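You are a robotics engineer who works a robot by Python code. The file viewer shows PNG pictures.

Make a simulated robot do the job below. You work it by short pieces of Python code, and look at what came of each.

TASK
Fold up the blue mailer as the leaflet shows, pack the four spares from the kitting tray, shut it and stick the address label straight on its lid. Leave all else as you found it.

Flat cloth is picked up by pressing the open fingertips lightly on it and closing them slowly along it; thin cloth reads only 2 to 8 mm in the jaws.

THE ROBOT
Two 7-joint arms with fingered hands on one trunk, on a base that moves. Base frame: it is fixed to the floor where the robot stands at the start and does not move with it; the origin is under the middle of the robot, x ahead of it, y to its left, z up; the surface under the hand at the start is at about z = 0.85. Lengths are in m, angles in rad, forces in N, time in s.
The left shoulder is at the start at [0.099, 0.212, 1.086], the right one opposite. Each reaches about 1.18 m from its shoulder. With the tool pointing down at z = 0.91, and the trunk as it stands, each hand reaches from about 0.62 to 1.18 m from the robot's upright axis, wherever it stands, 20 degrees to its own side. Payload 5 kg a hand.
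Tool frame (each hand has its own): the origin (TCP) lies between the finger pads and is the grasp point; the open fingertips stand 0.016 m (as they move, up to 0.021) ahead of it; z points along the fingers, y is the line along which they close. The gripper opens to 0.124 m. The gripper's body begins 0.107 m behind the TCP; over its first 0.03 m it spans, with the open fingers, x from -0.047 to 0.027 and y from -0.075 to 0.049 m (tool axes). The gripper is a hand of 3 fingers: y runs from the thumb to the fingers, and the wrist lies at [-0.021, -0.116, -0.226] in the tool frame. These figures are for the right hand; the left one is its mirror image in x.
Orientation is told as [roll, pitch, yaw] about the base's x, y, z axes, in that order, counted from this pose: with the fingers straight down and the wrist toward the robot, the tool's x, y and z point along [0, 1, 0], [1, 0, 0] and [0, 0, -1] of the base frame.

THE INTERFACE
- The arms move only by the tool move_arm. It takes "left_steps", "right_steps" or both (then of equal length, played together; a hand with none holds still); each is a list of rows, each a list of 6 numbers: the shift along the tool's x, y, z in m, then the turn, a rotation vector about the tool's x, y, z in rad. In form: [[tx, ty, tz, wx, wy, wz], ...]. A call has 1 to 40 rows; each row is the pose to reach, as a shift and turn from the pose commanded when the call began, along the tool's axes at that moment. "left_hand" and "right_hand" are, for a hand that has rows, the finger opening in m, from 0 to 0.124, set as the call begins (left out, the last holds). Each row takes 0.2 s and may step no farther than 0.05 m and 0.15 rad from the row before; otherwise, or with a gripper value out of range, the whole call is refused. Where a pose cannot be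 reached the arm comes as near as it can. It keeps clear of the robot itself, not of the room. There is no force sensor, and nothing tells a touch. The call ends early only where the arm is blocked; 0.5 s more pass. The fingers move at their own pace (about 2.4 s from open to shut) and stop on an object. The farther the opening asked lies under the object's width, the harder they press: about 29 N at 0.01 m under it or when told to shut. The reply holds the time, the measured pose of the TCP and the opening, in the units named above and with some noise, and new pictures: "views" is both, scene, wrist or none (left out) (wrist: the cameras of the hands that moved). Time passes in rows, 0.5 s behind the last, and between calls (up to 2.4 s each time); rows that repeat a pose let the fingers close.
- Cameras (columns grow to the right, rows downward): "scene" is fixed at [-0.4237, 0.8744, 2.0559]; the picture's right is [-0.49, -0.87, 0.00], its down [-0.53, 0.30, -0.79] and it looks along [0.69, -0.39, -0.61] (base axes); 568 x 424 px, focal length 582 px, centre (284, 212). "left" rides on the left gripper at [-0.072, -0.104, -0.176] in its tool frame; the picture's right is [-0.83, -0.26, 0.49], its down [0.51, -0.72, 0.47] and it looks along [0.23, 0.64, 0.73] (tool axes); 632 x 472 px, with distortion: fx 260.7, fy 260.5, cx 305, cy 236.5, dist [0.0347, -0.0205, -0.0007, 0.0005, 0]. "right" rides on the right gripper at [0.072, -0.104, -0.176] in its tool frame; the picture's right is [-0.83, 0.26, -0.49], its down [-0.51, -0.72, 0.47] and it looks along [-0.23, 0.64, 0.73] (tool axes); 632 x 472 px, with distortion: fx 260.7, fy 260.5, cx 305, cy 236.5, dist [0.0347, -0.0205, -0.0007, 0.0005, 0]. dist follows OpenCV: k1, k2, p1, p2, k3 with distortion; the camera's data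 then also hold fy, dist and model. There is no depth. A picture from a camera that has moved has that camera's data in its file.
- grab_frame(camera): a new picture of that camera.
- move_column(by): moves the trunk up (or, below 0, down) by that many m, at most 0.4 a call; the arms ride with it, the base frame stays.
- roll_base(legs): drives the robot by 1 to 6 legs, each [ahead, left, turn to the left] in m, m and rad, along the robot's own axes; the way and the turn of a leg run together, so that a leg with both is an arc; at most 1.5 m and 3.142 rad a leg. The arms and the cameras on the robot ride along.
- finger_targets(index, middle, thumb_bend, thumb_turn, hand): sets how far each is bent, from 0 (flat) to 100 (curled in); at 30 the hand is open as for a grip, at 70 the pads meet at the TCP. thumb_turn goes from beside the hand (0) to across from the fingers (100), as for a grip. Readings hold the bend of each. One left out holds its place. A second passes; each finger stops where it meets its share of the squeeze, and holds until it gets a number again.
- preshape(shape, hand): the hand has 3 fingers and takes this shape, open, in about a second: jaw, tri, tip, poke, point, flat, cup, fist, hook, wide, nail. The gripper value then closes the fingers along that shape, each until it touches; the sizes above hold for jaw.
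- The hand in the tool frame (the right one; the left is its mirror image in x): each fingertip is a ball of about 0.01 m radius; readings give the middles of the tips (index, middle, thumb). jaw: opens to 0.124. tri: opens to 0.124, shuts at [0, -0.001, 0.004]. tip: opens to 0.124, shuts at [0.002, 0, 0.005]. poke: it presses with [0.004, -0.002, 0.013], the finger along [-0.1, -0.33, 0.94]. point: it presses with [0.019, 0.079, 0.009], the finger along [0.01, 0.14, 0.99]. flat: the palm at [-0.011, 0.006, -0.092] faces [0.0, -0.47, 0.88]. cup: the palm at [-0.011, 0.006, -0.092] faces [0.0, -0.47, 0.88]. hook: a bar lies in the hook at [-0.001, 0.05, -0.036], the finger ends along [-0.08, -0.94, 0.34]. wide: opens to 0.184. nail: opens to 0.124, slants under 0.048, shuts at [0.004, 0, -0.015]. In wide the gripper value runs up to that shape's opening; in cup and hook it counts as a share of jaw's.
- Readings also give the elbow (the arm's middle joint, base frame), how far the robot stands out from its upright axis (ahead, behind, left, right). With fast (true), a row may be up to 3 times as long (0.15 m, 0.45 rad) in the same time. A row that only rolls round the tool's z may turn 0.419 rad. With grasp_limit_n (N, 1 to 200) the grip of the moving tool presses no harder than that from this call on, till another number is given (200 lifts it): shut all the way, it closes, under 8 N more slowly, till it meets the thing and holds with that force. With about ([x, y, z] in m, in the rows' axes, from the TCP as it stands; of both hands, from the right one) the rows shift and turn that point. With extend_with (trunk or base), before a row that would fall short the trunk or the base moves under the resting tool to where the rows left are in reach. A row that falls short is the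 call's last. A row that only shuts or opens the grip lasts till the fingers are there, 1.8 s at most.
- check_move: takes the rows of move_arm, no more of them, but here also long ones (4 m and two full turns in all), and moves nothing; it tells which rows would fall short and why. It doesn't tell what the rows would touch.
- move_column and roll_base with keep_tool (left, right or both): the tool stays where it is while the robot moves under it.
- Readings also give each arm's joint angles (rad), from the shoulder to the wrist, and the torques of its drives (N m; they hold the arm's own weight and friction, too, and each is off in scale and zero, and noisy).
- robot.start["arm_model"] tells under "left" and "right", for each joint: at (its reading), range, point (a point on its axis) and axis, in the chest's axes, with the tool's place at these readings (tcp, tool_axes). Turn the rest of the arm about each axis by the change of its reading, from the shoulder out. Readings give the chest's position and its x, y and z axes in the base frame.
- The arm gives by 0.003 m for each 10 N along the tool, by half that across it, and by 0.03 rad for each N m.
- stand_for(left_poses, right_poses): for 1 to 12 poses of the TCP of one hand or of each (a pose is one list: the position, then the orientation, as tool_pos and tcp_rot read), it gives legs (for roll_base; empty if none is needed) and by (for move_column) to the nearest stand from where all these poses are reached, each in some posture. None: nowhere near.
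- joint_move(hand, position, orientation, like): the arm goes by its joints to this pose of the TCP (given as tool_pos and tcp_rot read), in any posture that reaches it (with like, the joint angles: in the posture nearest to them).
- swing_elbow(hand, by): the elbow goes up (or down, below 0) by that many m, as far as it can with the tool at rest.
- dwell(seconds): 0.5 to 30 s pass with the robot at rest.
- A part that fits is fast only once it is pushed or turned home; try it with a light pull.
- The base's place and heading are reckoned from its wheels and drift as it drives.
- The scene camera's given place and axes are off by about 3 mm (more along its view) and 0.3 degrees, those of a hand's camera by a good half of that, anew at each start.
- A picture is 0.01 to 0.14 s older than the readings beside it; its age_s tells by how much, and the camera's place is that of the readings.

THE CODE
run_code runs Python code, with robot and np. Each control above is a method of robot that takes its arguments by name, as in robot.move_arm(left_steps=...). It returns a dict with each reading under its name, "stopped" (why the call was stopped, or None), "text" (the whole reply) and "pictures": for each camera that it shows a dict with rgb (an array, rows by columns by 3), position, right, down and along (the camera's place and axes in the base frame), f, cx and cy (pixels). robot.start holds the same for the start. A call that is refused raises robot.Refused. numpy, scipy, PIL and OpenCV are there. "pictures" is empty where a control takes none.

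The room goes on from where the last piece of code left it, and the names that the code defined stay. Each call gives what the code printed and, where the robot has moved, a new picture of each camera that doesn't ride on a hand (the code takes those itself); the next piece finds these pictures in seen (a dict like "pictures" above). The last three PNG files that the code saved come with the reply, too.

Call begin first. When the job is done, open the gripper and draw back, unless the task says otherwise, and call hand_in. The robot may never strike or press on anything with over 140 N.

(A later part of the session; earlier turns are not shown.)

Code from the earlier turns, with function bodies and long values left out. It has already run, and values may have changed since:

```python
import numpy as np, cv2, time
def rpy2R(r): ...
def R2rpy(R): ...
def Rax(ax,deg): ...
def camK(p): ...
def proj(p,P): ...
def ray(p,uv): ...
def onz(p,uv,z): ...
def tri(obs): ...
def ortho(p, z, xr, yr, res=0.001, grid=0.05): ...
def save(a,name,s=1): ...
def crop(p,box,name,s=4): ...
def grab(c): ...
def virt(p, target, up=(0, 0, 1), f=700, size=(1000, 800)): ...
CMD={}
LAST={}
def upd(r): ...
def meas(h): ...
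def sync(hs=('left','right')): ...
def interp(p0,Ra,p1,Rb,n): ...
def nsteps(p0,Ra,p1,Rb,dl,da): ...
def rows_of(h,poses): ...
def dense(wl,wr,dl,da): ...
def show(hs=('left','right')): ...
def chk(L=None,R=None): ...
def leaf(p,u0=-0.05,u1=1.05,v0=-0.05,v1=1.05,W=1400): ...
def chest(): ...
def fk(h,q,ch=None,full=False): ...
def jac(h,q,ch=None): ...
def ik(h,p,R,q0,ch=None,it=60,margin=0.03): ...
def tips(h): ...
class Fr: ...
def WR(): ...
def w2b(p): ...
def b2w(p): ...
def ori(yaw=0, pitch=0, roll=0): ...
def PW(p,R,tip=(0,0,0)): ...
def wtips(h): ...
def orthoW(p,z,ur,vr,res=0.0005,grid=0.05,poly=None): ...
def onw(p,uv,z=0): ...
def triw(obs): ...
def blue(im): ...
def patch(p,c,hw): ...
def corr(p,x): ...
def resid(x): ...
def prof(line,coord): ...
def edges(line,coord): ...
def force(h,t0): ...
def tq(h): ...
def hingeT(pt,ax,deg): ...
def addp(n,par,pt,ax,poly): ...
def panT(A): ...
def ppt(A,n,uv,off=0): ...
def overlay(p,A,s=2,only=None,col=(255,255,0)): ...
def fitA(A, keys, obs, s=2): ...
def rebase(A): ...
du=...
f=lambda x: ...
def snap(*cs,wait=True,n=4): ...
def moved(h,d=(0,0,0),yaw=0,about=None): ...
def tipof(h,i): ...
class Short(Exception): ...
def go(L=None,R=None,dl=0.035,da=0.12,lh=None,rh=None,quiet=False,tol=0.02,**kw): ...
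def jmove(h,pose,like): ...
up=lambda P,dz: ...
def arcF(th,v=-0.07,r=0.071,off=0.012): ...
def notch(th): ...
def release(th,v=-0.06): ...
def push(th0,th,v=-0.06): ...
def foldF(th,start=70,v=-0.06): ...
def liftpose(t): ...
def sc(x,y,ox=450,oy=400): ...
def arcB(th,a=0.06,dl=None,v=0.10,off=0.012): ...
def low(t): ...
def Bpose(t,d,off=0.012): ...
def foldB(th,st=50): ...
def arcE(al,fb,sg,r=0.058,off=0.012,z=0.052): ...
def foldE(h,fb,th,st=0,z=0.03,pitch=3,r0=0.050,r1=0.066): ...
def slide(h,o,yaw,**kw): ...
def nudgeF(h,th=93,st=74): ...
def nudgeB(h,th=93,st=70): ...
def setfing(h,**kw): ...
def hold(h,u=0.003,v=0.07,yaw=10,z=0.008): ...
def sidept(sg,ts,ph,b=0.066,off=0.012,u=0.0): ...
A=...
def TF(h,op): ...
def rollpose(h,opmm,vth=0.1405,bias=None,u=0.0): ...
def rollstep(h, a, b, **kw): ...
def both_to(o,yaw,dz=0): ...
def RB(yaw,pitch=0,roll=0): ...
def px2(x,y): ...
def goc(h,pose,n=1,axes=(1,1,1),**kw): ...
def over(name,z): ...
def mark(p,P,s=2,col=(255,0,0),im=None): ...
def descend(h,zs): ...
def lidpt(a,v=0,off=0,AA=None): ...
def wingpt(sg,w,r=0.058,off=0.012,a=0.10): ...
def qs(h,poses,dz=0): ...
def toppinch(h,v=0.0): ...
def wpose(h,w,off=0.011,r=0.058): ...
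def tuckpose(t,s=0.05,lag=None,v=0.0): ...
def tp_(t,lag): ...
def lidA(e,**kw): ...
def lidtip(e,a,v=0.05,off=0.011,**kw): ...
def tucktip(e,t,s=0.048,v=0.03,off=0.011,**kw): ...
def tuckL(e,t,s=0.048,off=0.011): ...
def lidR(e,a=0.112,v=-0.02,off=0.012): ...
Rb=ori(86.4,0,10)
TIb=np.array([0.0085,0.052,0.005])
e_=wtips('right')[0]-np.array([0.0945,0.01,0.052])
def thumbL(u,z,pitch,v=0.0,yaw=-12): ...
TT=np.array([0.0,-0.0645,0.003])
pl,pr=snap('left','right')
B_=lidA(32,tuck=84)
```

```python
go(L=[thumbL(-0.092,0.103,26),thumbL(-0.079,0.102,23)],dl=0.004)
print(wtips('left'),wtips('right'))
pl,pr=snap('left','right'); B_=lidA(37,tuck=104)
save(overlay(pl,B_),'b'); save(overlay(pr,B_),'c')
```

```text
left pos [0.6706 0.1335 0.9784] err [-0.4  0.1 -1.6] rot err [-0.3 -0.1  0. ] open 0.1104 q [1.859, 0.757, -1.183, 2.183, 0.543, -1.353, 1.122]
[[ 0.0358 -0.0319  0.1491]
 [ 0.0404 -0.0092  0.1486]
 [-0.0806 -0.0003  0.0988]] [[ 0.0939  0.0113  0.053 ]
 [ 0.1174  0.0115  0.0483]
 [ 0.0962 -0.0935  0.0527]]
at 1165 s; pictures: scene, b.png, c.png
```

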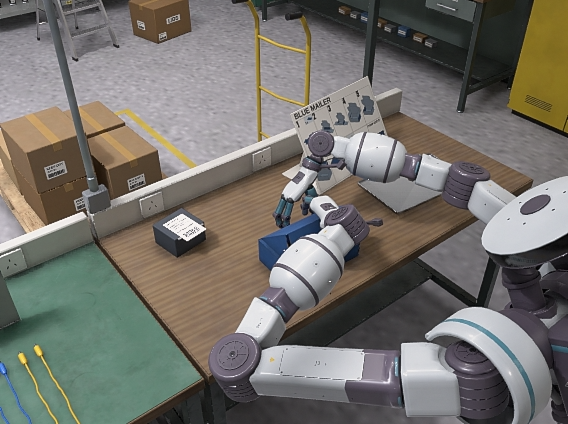

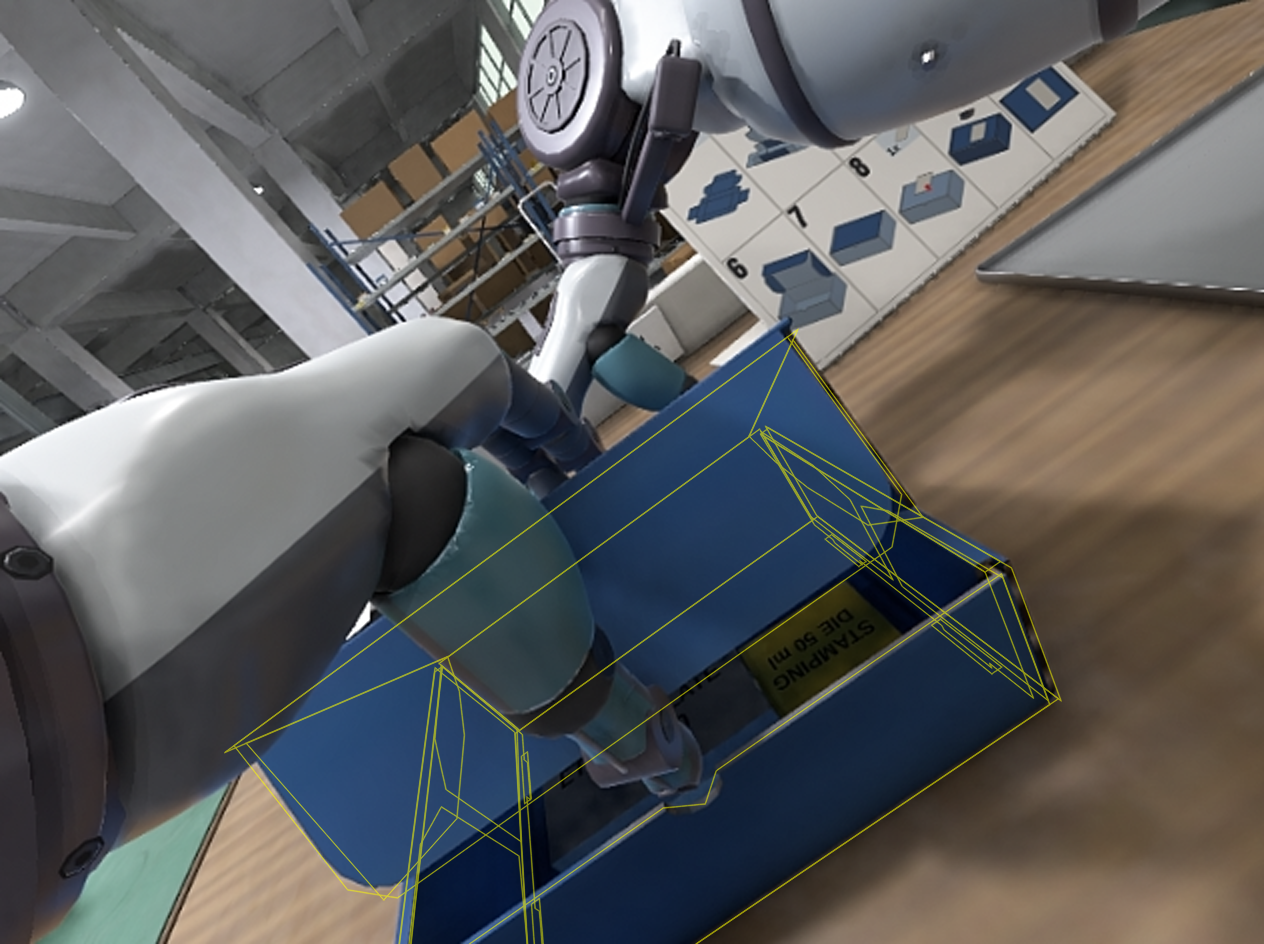

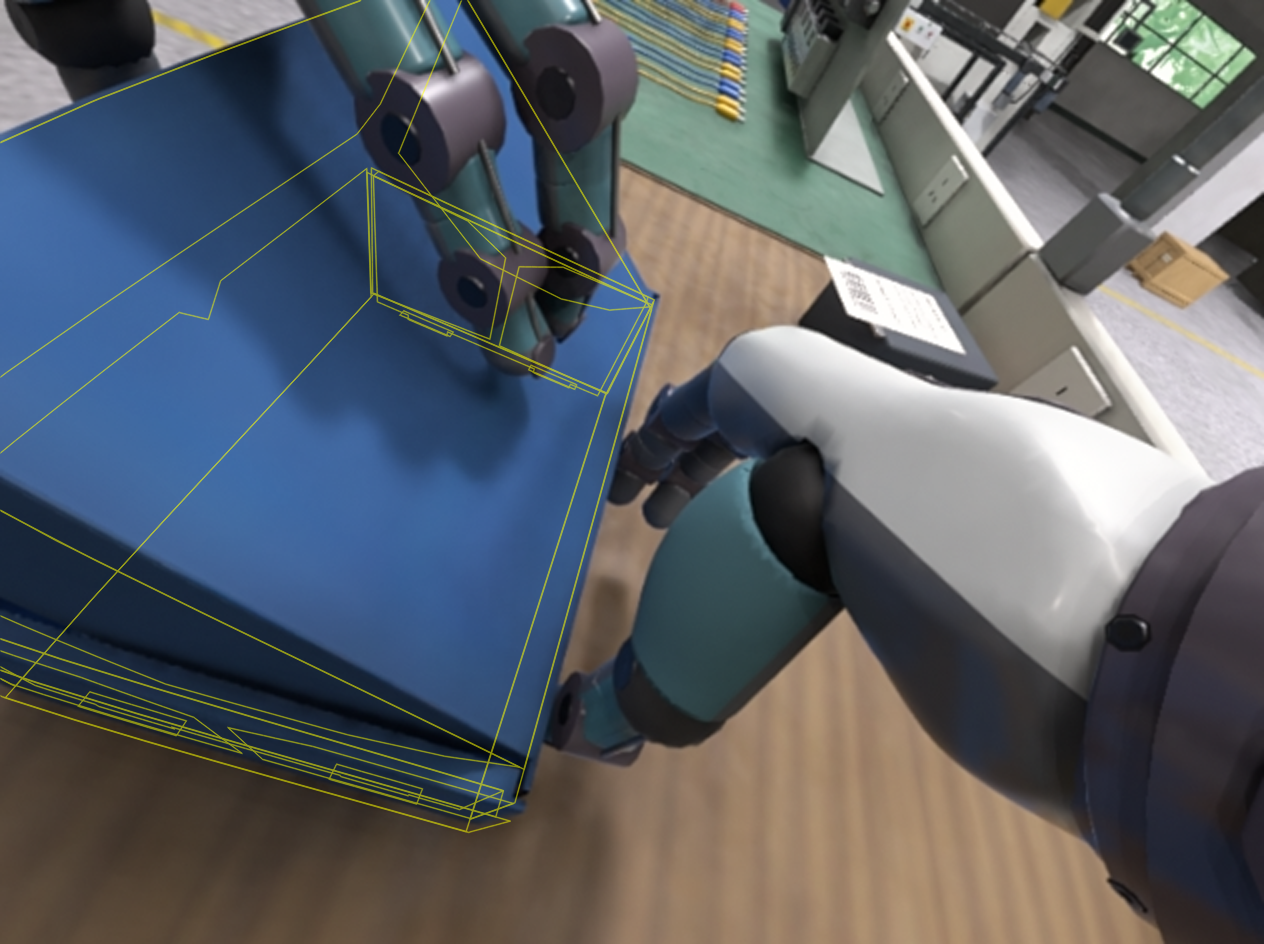

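```python
def thumbL2(op,u,z,pitch): return PW((u+0.0015,0.0,z+0.003),ori(-12,pitch),(0,-(op/2+0.0095),0.003))
st=[(0.110,-0.0815,0.0985,23),(0.104,-0.082,0.098,22),(0.098,-0.0825,0.0975,21),(0.092,-0.0825,0.097,20),(0.086,-0.0825,0.096,18.5)]
for a,b in zip(st[:-1],st[1:]):
    go(L=thumbL2(*b),lh=a[0],dl=0.004,quiet=True,grasp_limit_n=28); print(b,wtips('left').round(4).tolist())
go(L=[CMD['left']]*2,lh=st[-1][0],quiet=True); print(wtips('left').round(4).tolist())
pl,pr=snap('left','right'); B_=lidA(28,tuck=106)
save(overlay(pl,B_),'b'); save(pl['rgb'],'a',2)
```

```text
(0.104, -0.082, 0.098, 22) [[0.0331, -0.0312, 0.1445], [0.0376, -0.0085, 0.1442], [-0.0834, 0.0018, 0.096]]
(0.098, -0.0825, 0.0975, 21) [[0.0266, -0.032, 0.1388], [0.0318, -0.0075, 0.1394], [-0.0793, -0.0005, 0.098]]
(0.092, -0.0825, 0.097, 20) [[0.0255, -0.03, 0.1387], [0.0278, -0.0068, 0.1374], [-0.073, -0.0015, 0.0976]]
(0.086, -0.0825, 0.096, 18.5) [[0.0231, -0.0302, 0.1335], [0.0248, -0.0066, 0.1327], [-0.0746, -0.0029, 0.0975]]
[[0.0128, -0.0302, 0.1272], [0.0163, -0.0066, 0.1272], [-0.07, -0.004, 0.0998]]
at 1170 s; pictures: scene, b.png, a.png
```

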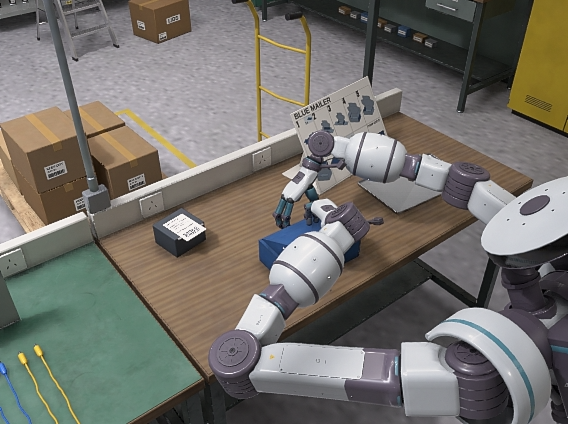

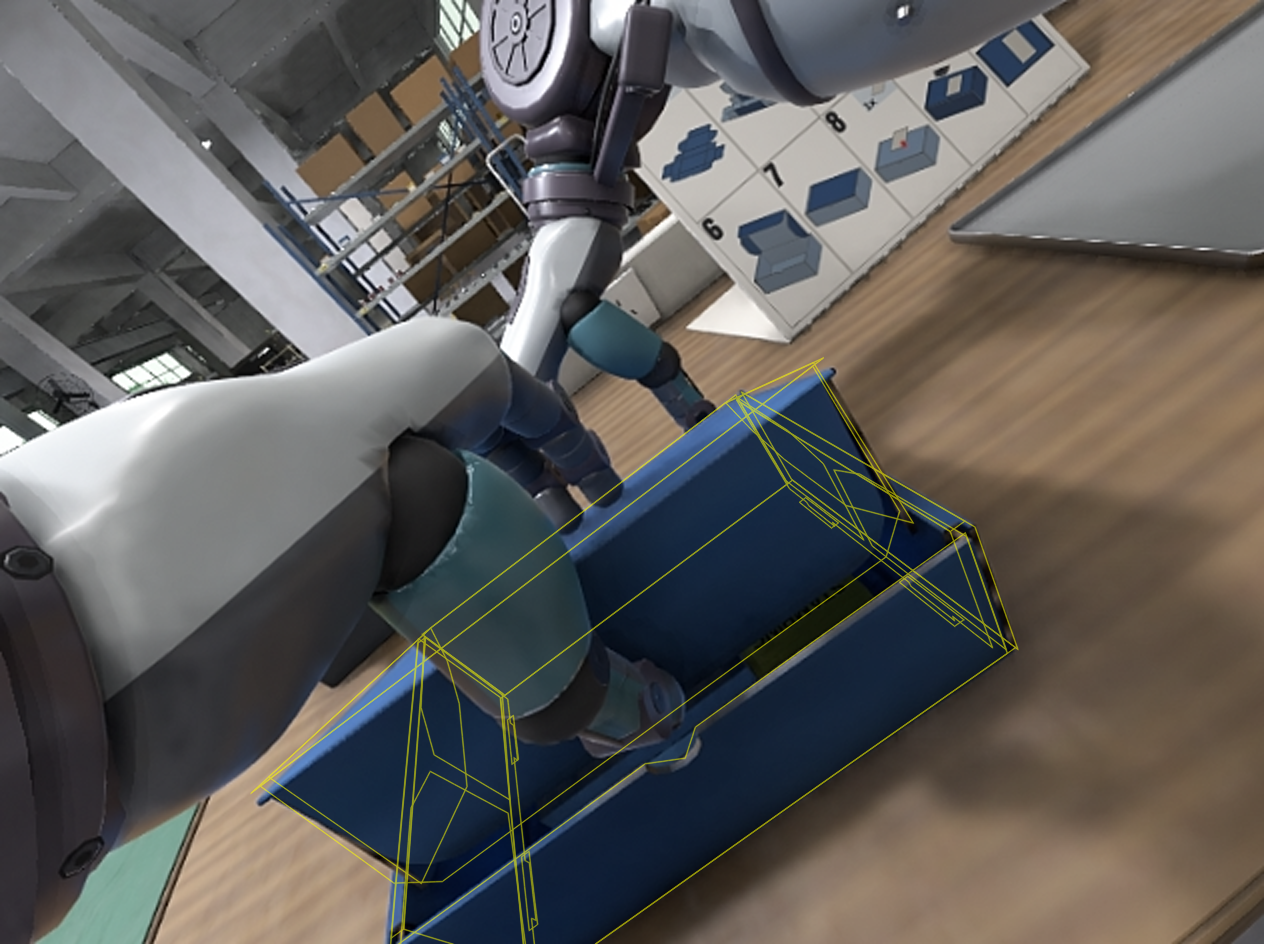

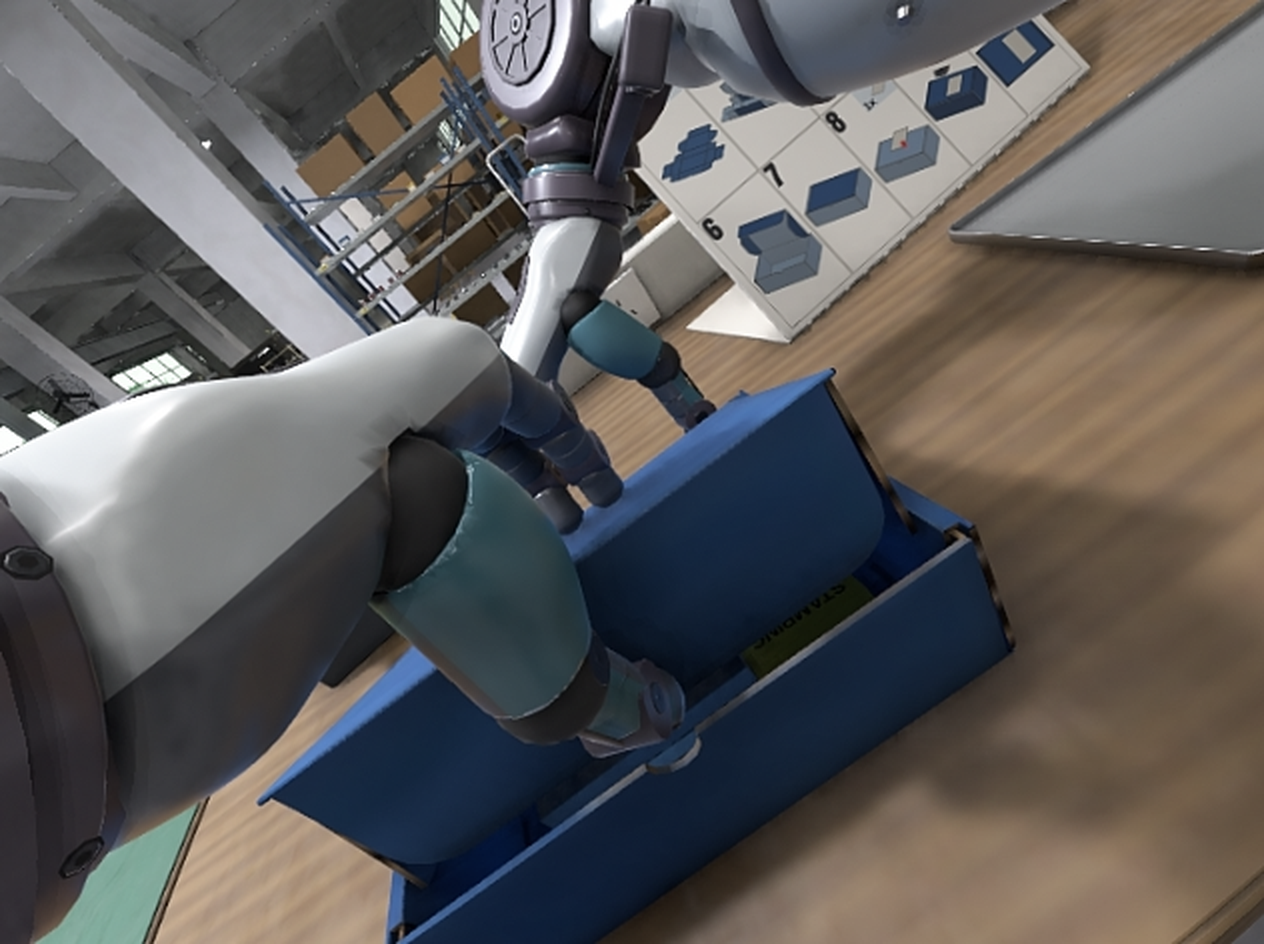

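```python
upd(robot.dwell(seconds=0.5)); print(wtips('left').round(4).tolist(),LAST['left_opening'])
p,R=CMD['left']
go(L=(p+WR()@[-0.009,0,-0.006],R),dl=0.003,quiet=True); print(wtips('left').round(4).tolist(),LAST['left_opening'])
pl,pr=snap('left','right'); B_=lidA(21,tuck=108)
print(wtips('left').round(4).tolist(),LAST['left_opening'])
save(overlay(pl,B_),'b')
```

```text
[[0.0126, -0.0316, 0.128], [0.0161, -0.008, 0.128], [-0.0758, -0.0053, 0.0983]] 0.0756
[[0.0036, -0.0299, 0.1199], [0.0083, -0.0064, 0.1207], [-0.0852, -0.0018, 0.0903]] 0.0777
[[0.0035, -0.03, 0.1201], [0.0083, -0.0064, 0.1209], [-0.0853, -0.0017, 0.0905]] 0.0776
at 1172 s; pictures: scene, b.png
```

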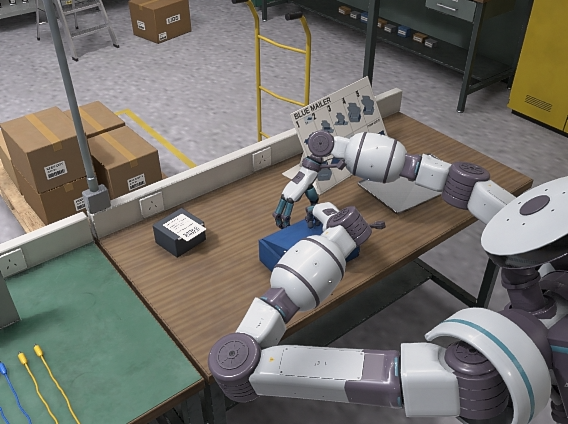

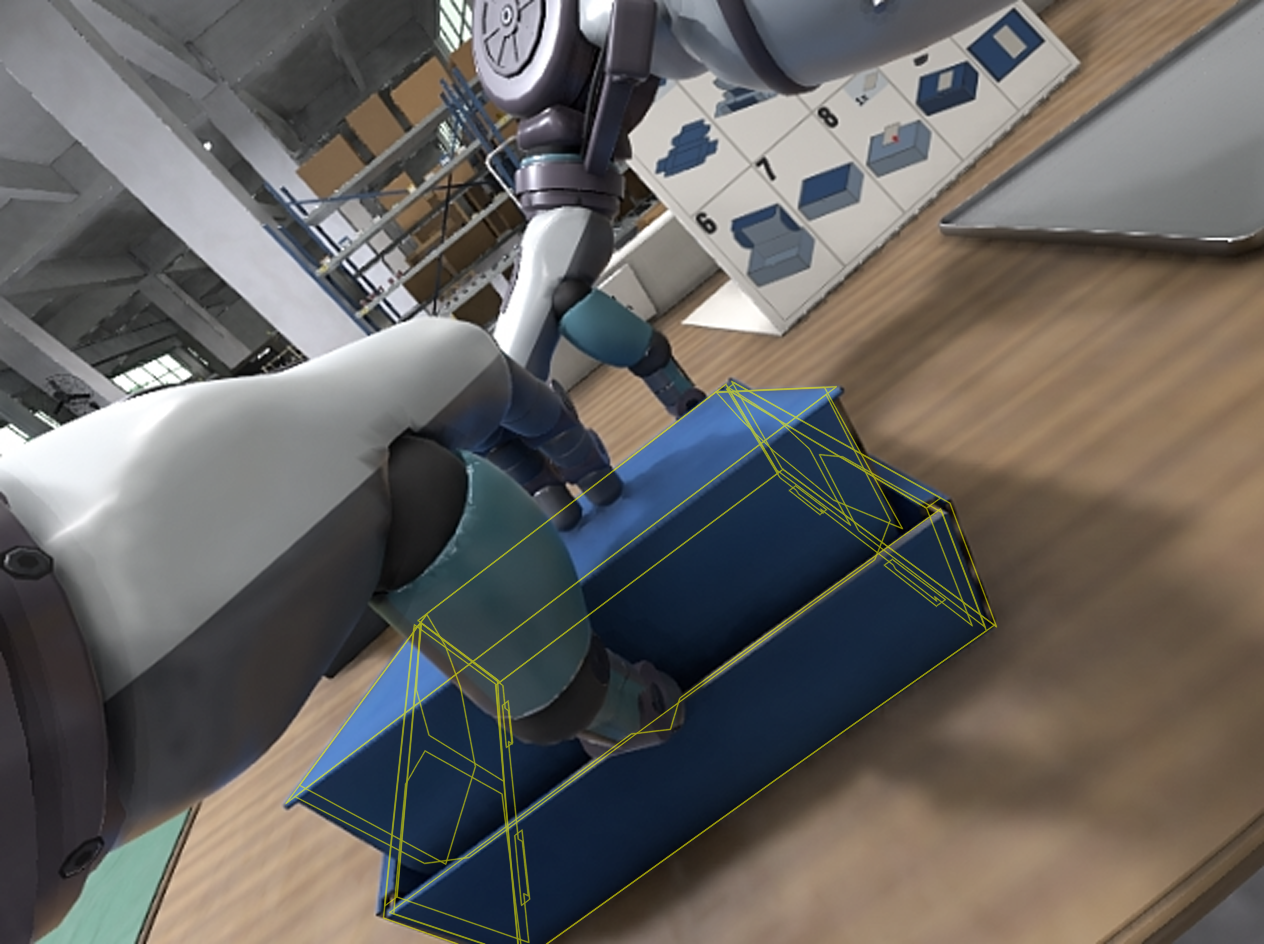

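```python
p,R=CMD['left']; t0=tq('left')
go(L=(p+WR()@[-0.022,0,0.0],R),dl=0.004,quiet=True); print(wtips('left').round(4).tolist(),LAST['left_opening'],force('left',t0))
go(L=(p+WR()@[-0.045,0,-0.010],R),dl=0.004,quiet=True); print(wtips('left').round(4).tolist(),LAST['left_opening'],force('left',t0))
pl,pr=snap('left','right'); B_=lidA(7,tuck=93)
save(overlay(pl,B_),'b'); save(pr['rgb'],'c',2)
```

```text
[[-0.0128, -0.0316, 0.124], [-0.0091, -0.0079, 0.1239], [-0.1122, -0.0007, 0.0908]] 0.0882 [ 0.2036 -0.6997 -2.446 ]
[[-0.0406, -0.0314, 0.113], [-0.034, -0.0075, 0.1136], [-0.1365, -0.0008, 0.0799]] 0.0869 [-0.7663 -0.0924 -3.3076]
at 1176 s; pictures: scene, b.png, c.png
```

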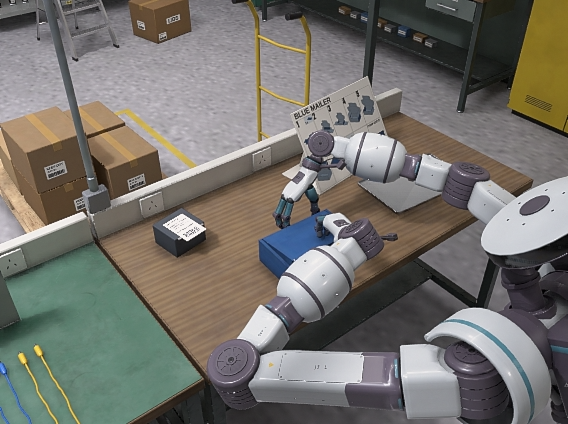

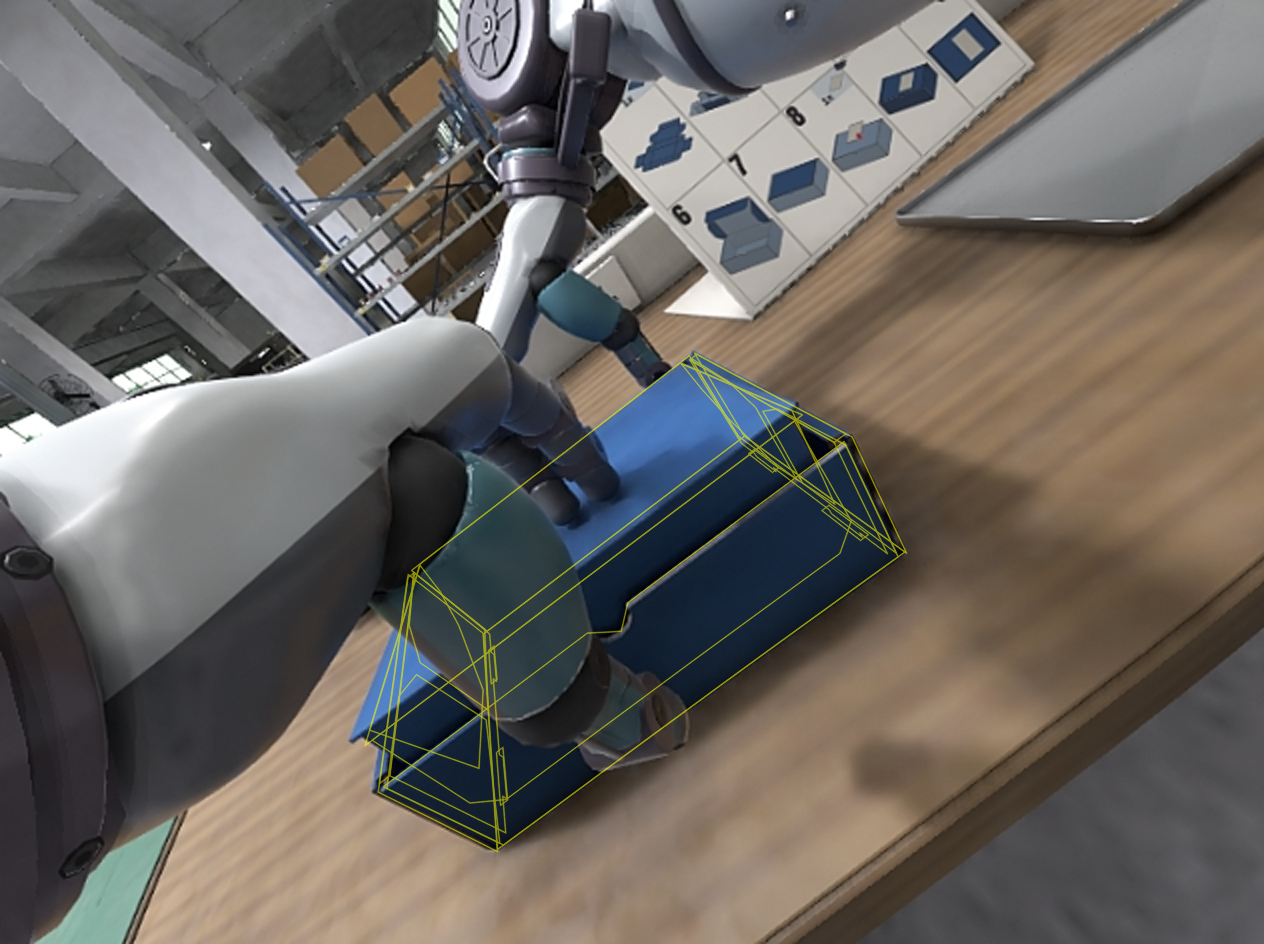

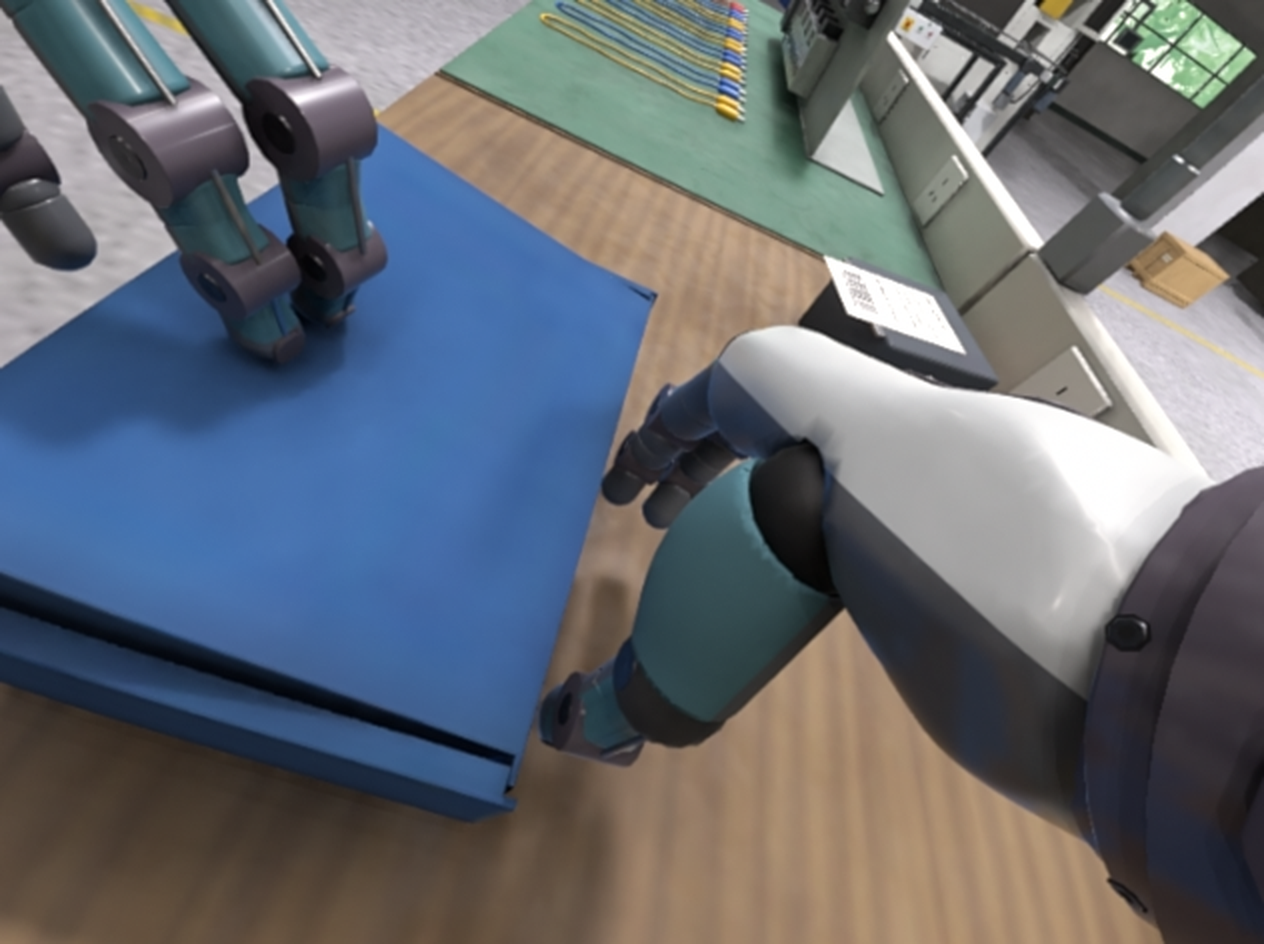

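```python
p,R=CMD['left']
for d in (0.007,0.013,0.018,0.021,0.023):
    go(L=(p+WR()@[-0.003,0,-d],R),dl=0.003,quiet=True); print(d,wtips('left')[:2].round(4).tolist(),force('left',t0))
pl,pr=snap('left','right'); B_=lidA(0,tuck=90)
save(overlay(pl,B_),'b'); save(pl['rgb'],'a',2); save(pr['rgb'],'c',2)
```

```text
0.007 [[-0.0407, -0.0306, 0.1065], [-0.0344, -0.0075, 0.1052]] [-1.3664  0.0999 -4.7263]
0.013 [[-0.0404, -0.0303, 0.1016], [-0.0351, -0.0068, 0.1006]] [-0.8496  1.3125 -4.6203]
0.018 [[-0.0417, -0.0288, 0.0962], [-0.0363, -0.0063, 0.0956]] [-0.6984  0.1875 -3.0908]
0.021 [[-0.0417, -0.0299, 0.0922], [-0.0362, -0.0074, 0.0916]] [-2.9469  1.803  -3.6587]
0.023 [[-0.0418, -0.0294, 0.0916], [-0.0364, -0.007, 0.0912]] [-3.3494  1.3281 -5.6576]
at 1181 s; pictures: scene, b.png, a.png, c.png
```

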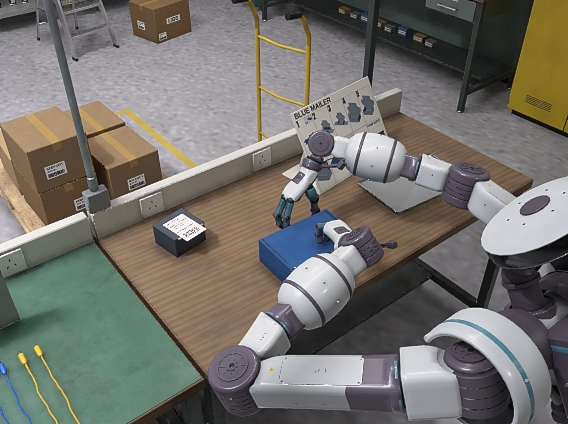

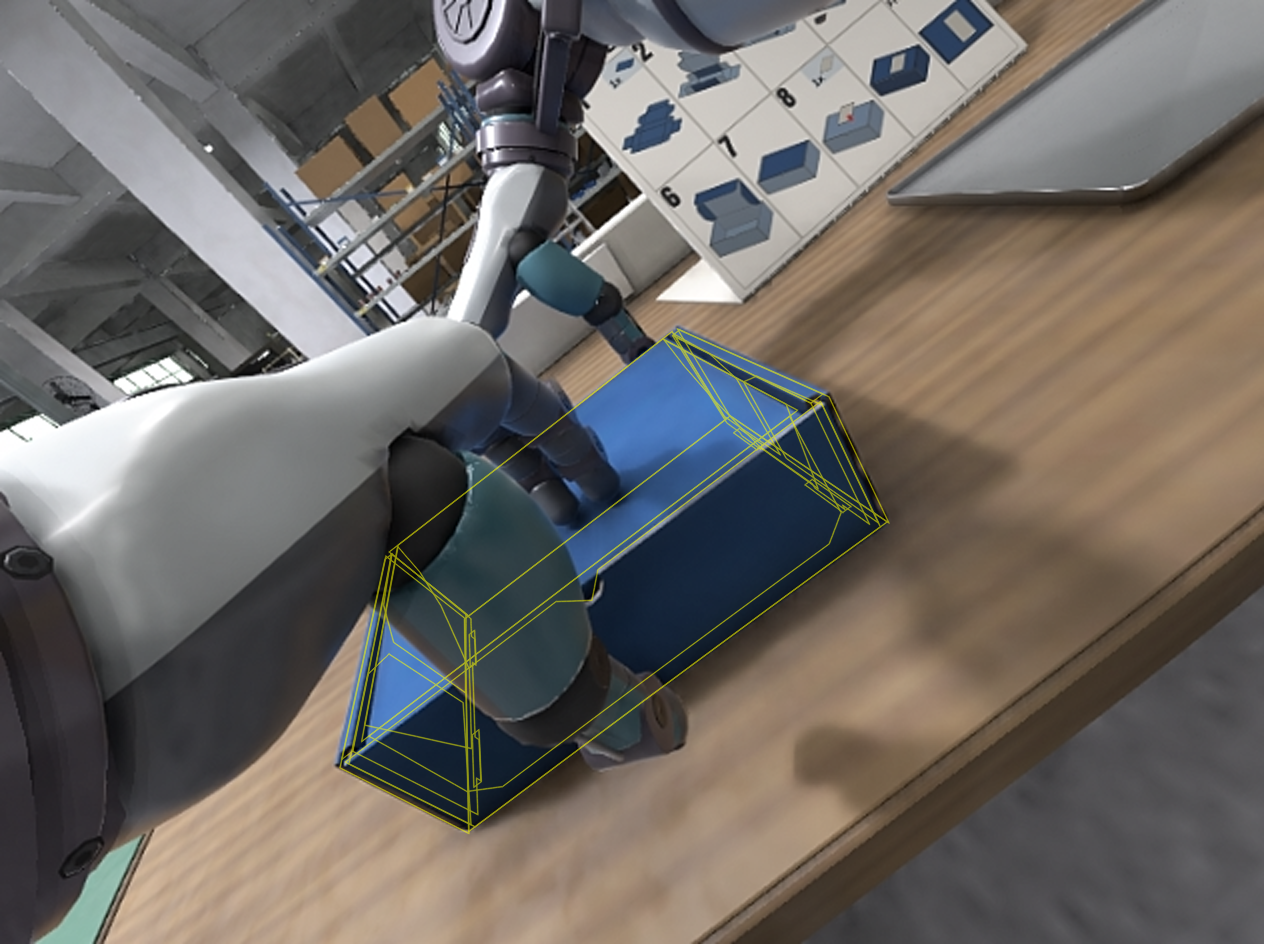

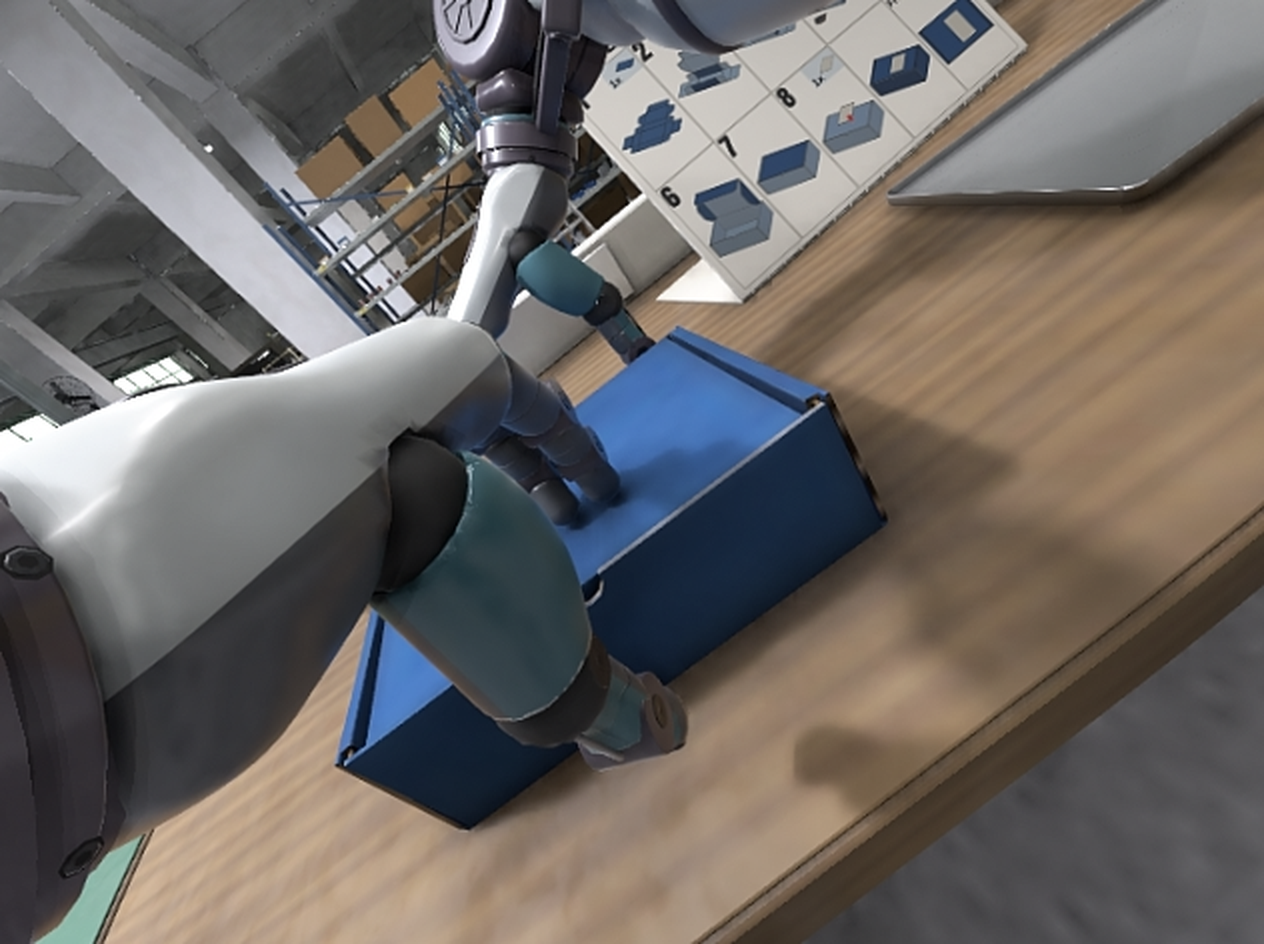

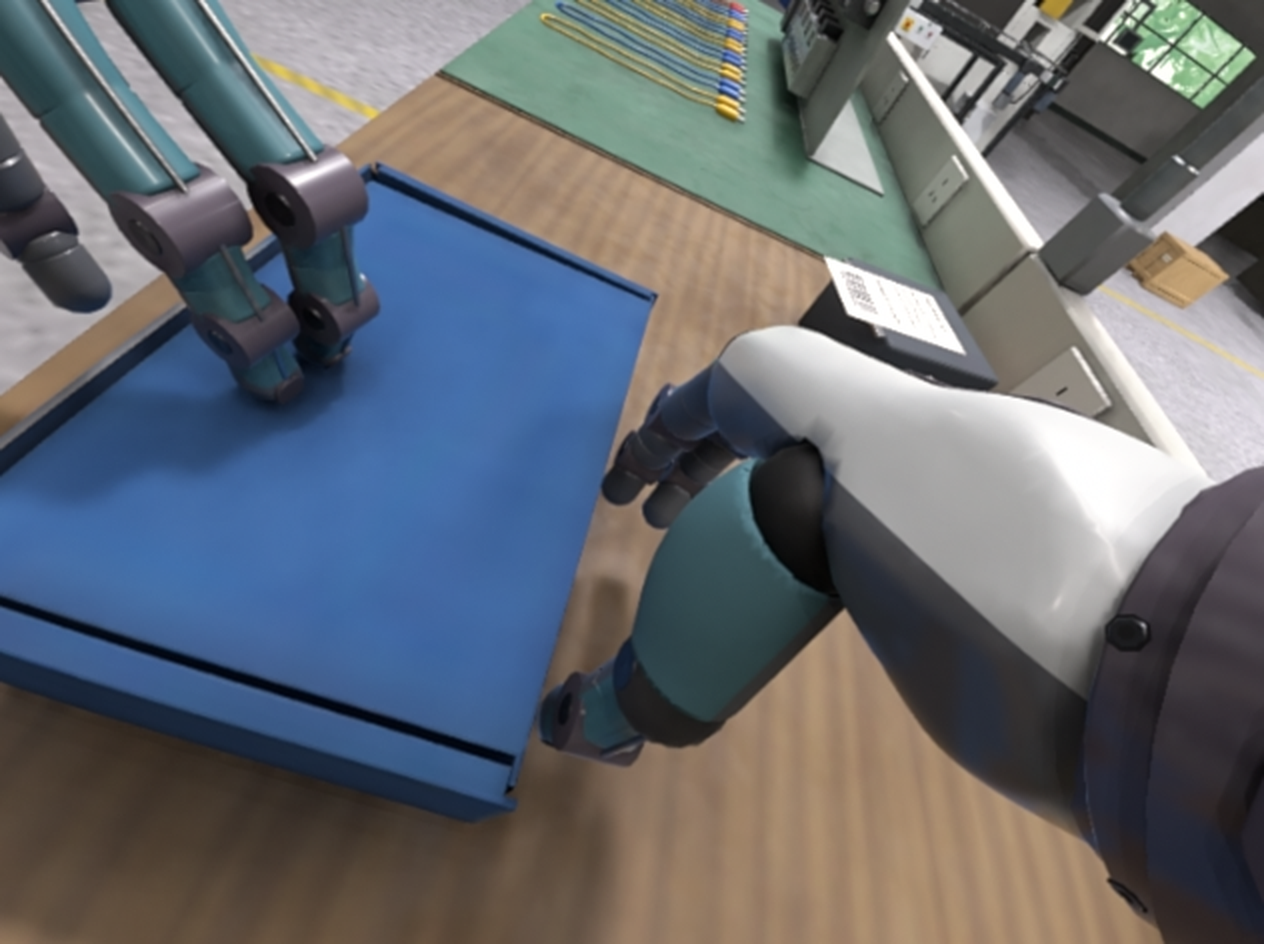

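```python
import inspect
show()
print(wtips('left')); print(wtips('right'))
print(CMD)
```

```text
left pos [0.6028 0.1269 0.9289] err [-0.3 -0.9 -0.6] rot err [ 0.1 -0.5 -0.3] open 0.0877 q [1.808, 0.794, -1.222, 2.318, 0.531, -1.433, 1.187]
right pos [0.7957 0.1187 0.9065] err [ 1.3  0.  -0.8] rot err [ 0.1  0.1 -0.2] open 0.0829 q [2.058, 0.347, -1.325, 1.002, 1.958, -1.374, -0.824]
[[-0.0422 -0.0298  0.0922]
 [-0.0364 -0.0063  0.0912]
 [-0.1389 -0.0004  0.0577]]
[[ 0.0937  0.0113  0.0532]
 [ 0.1172  0.0115  0.0485]
 [ 0.096  -0.0935  0.0529]]
{'left': (array([0.6031, 0.1278, 0.9295]), array([[ 0.0993,  0.9436,  0.3157],
       [ 0.9951, -0.0942, -0.0315],
       [-0.    ,  0.3173, -0.9483]])), 'right': (array([0.7944, 0.1187, 0.9073]), array([[-0.9837, -0.0471, -0.1735],
       [-0.0464,  0.9989, -0.0082],
       [ 0.1736,  0.    , -0.9848]]))}
at 1181 s; pictures: none, as the robot has not moved
```

```python
go(L=moved('left',(0,0,0.02)),dl=0.008)
go(L=moved('left',(0,0,0.05)))
upd(robot.dwell(seconds=2))
Pl,Pr,Ps=snap('left','right','scene')
save(overlay(Pl,lidA(0,tuck=90)),'l.png')
save(Pr['rgb'],'r.png',2)
save(Ps['rgb'],'s.png',2)
```

```text
left pos [0.6035 0.1265 0.9463] err [ 0.4 -1.3 -3.2] rot err [-0.1 -0.2 -0.1] open 0.0874 q [1.84, 0.789, -1.21, 2.318, 0.576, -1.452, 1.183]
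left pos [0.6035 0.126  0.9978] err [ 0.4 -1.8 -1.7] rot err [ 0.1 -0.  -0.2] open 0.0874 q [1.909, 0.775, -1.157, 2.309, 0.679, -1.499, 1.159]
at 1186 s; pictures: scene, l.png.png, r.png.png, s.png.png
```

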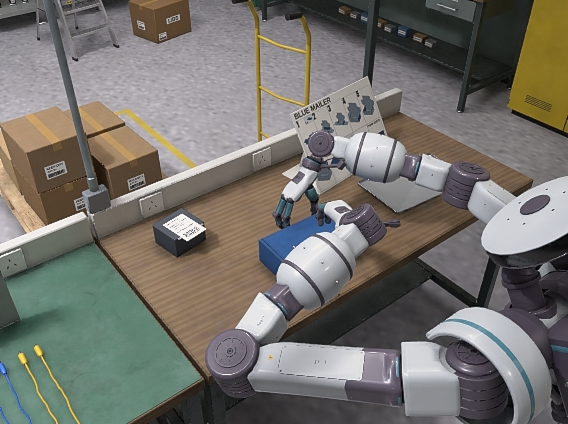

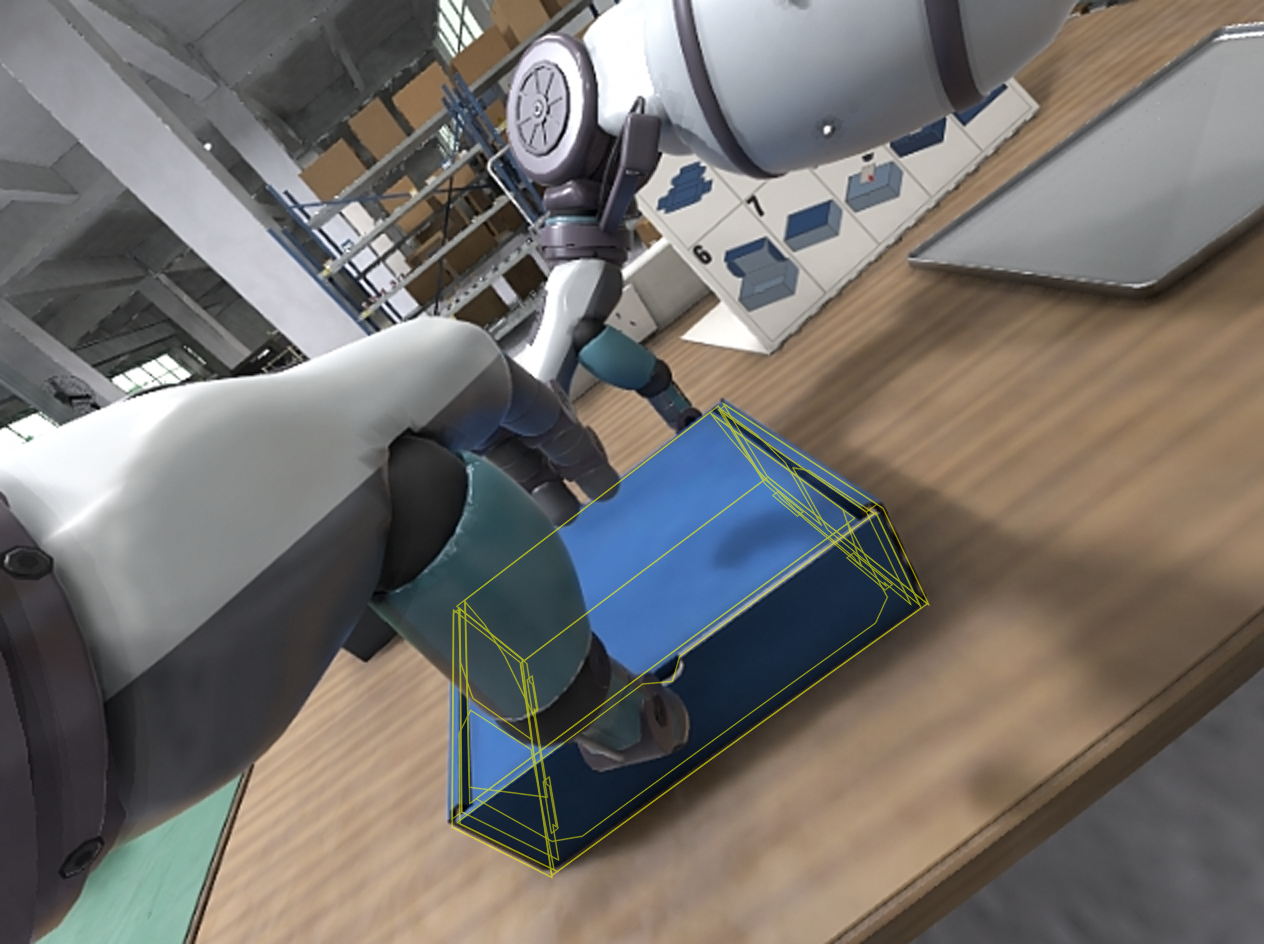

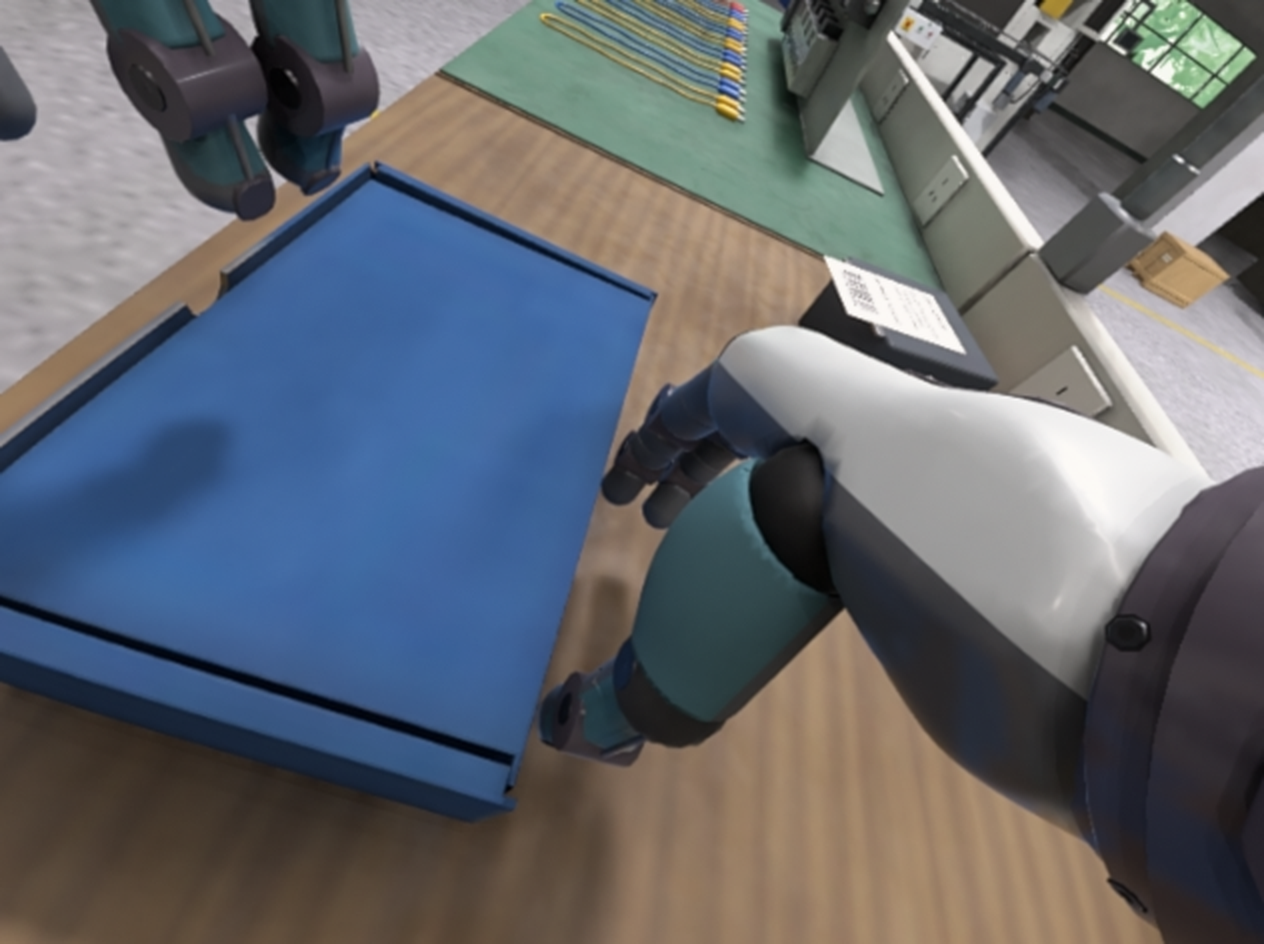

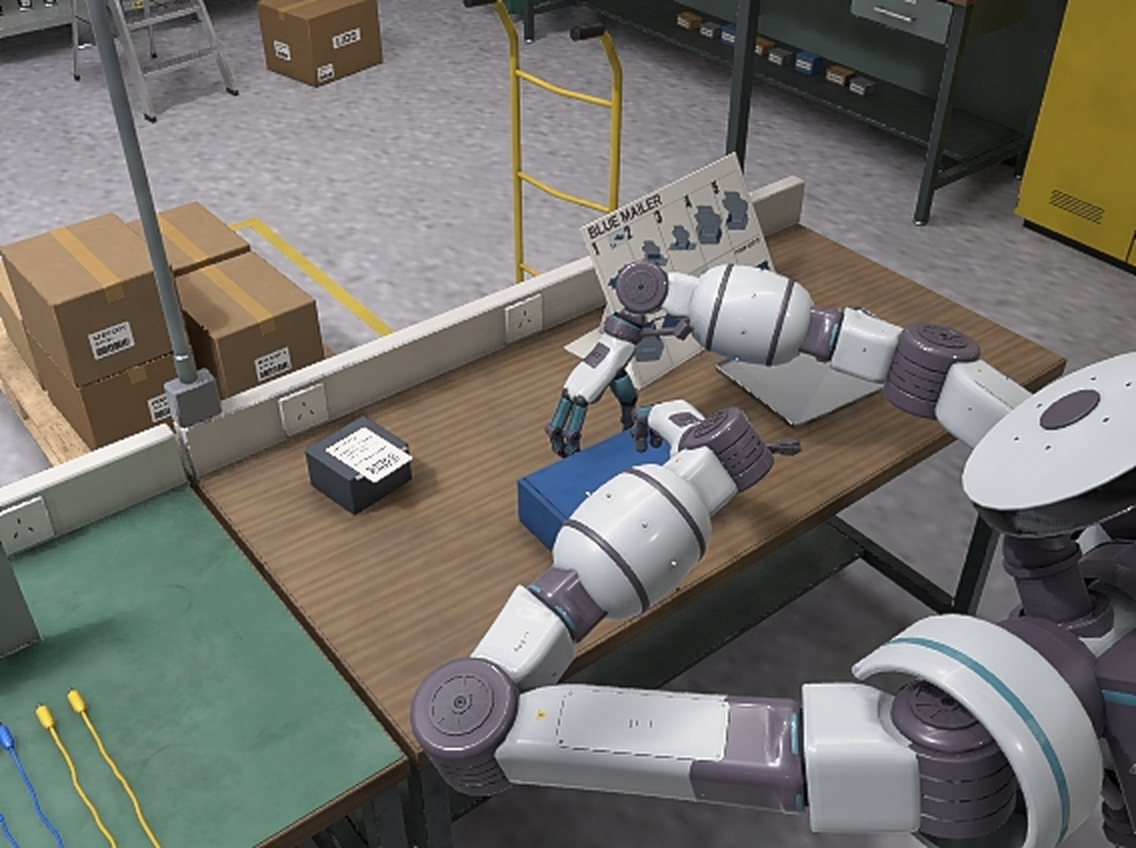

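```python
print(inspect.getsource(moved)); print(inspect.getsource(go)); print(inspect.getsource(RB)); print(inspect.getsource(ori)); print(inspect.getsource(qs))
du=WR()[:,0]
go(R=moved('right',du*0.015),dl=0.01)
go(R=moved('right',(0,0,0.13)))
```

```text
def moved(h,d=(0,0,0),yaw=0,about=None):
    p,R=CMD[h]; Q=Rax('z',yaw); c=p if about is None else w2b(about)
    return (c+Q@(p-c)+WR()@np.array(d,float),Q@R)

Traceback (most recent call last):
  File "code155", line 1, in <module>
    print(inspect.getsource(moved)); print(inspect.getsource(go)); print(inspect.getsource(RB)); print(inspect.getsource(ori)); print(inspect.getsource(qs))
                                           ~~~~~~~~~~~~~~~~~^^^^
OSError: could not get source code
at 1186 s; pictures: none, as the robot has not moved
```

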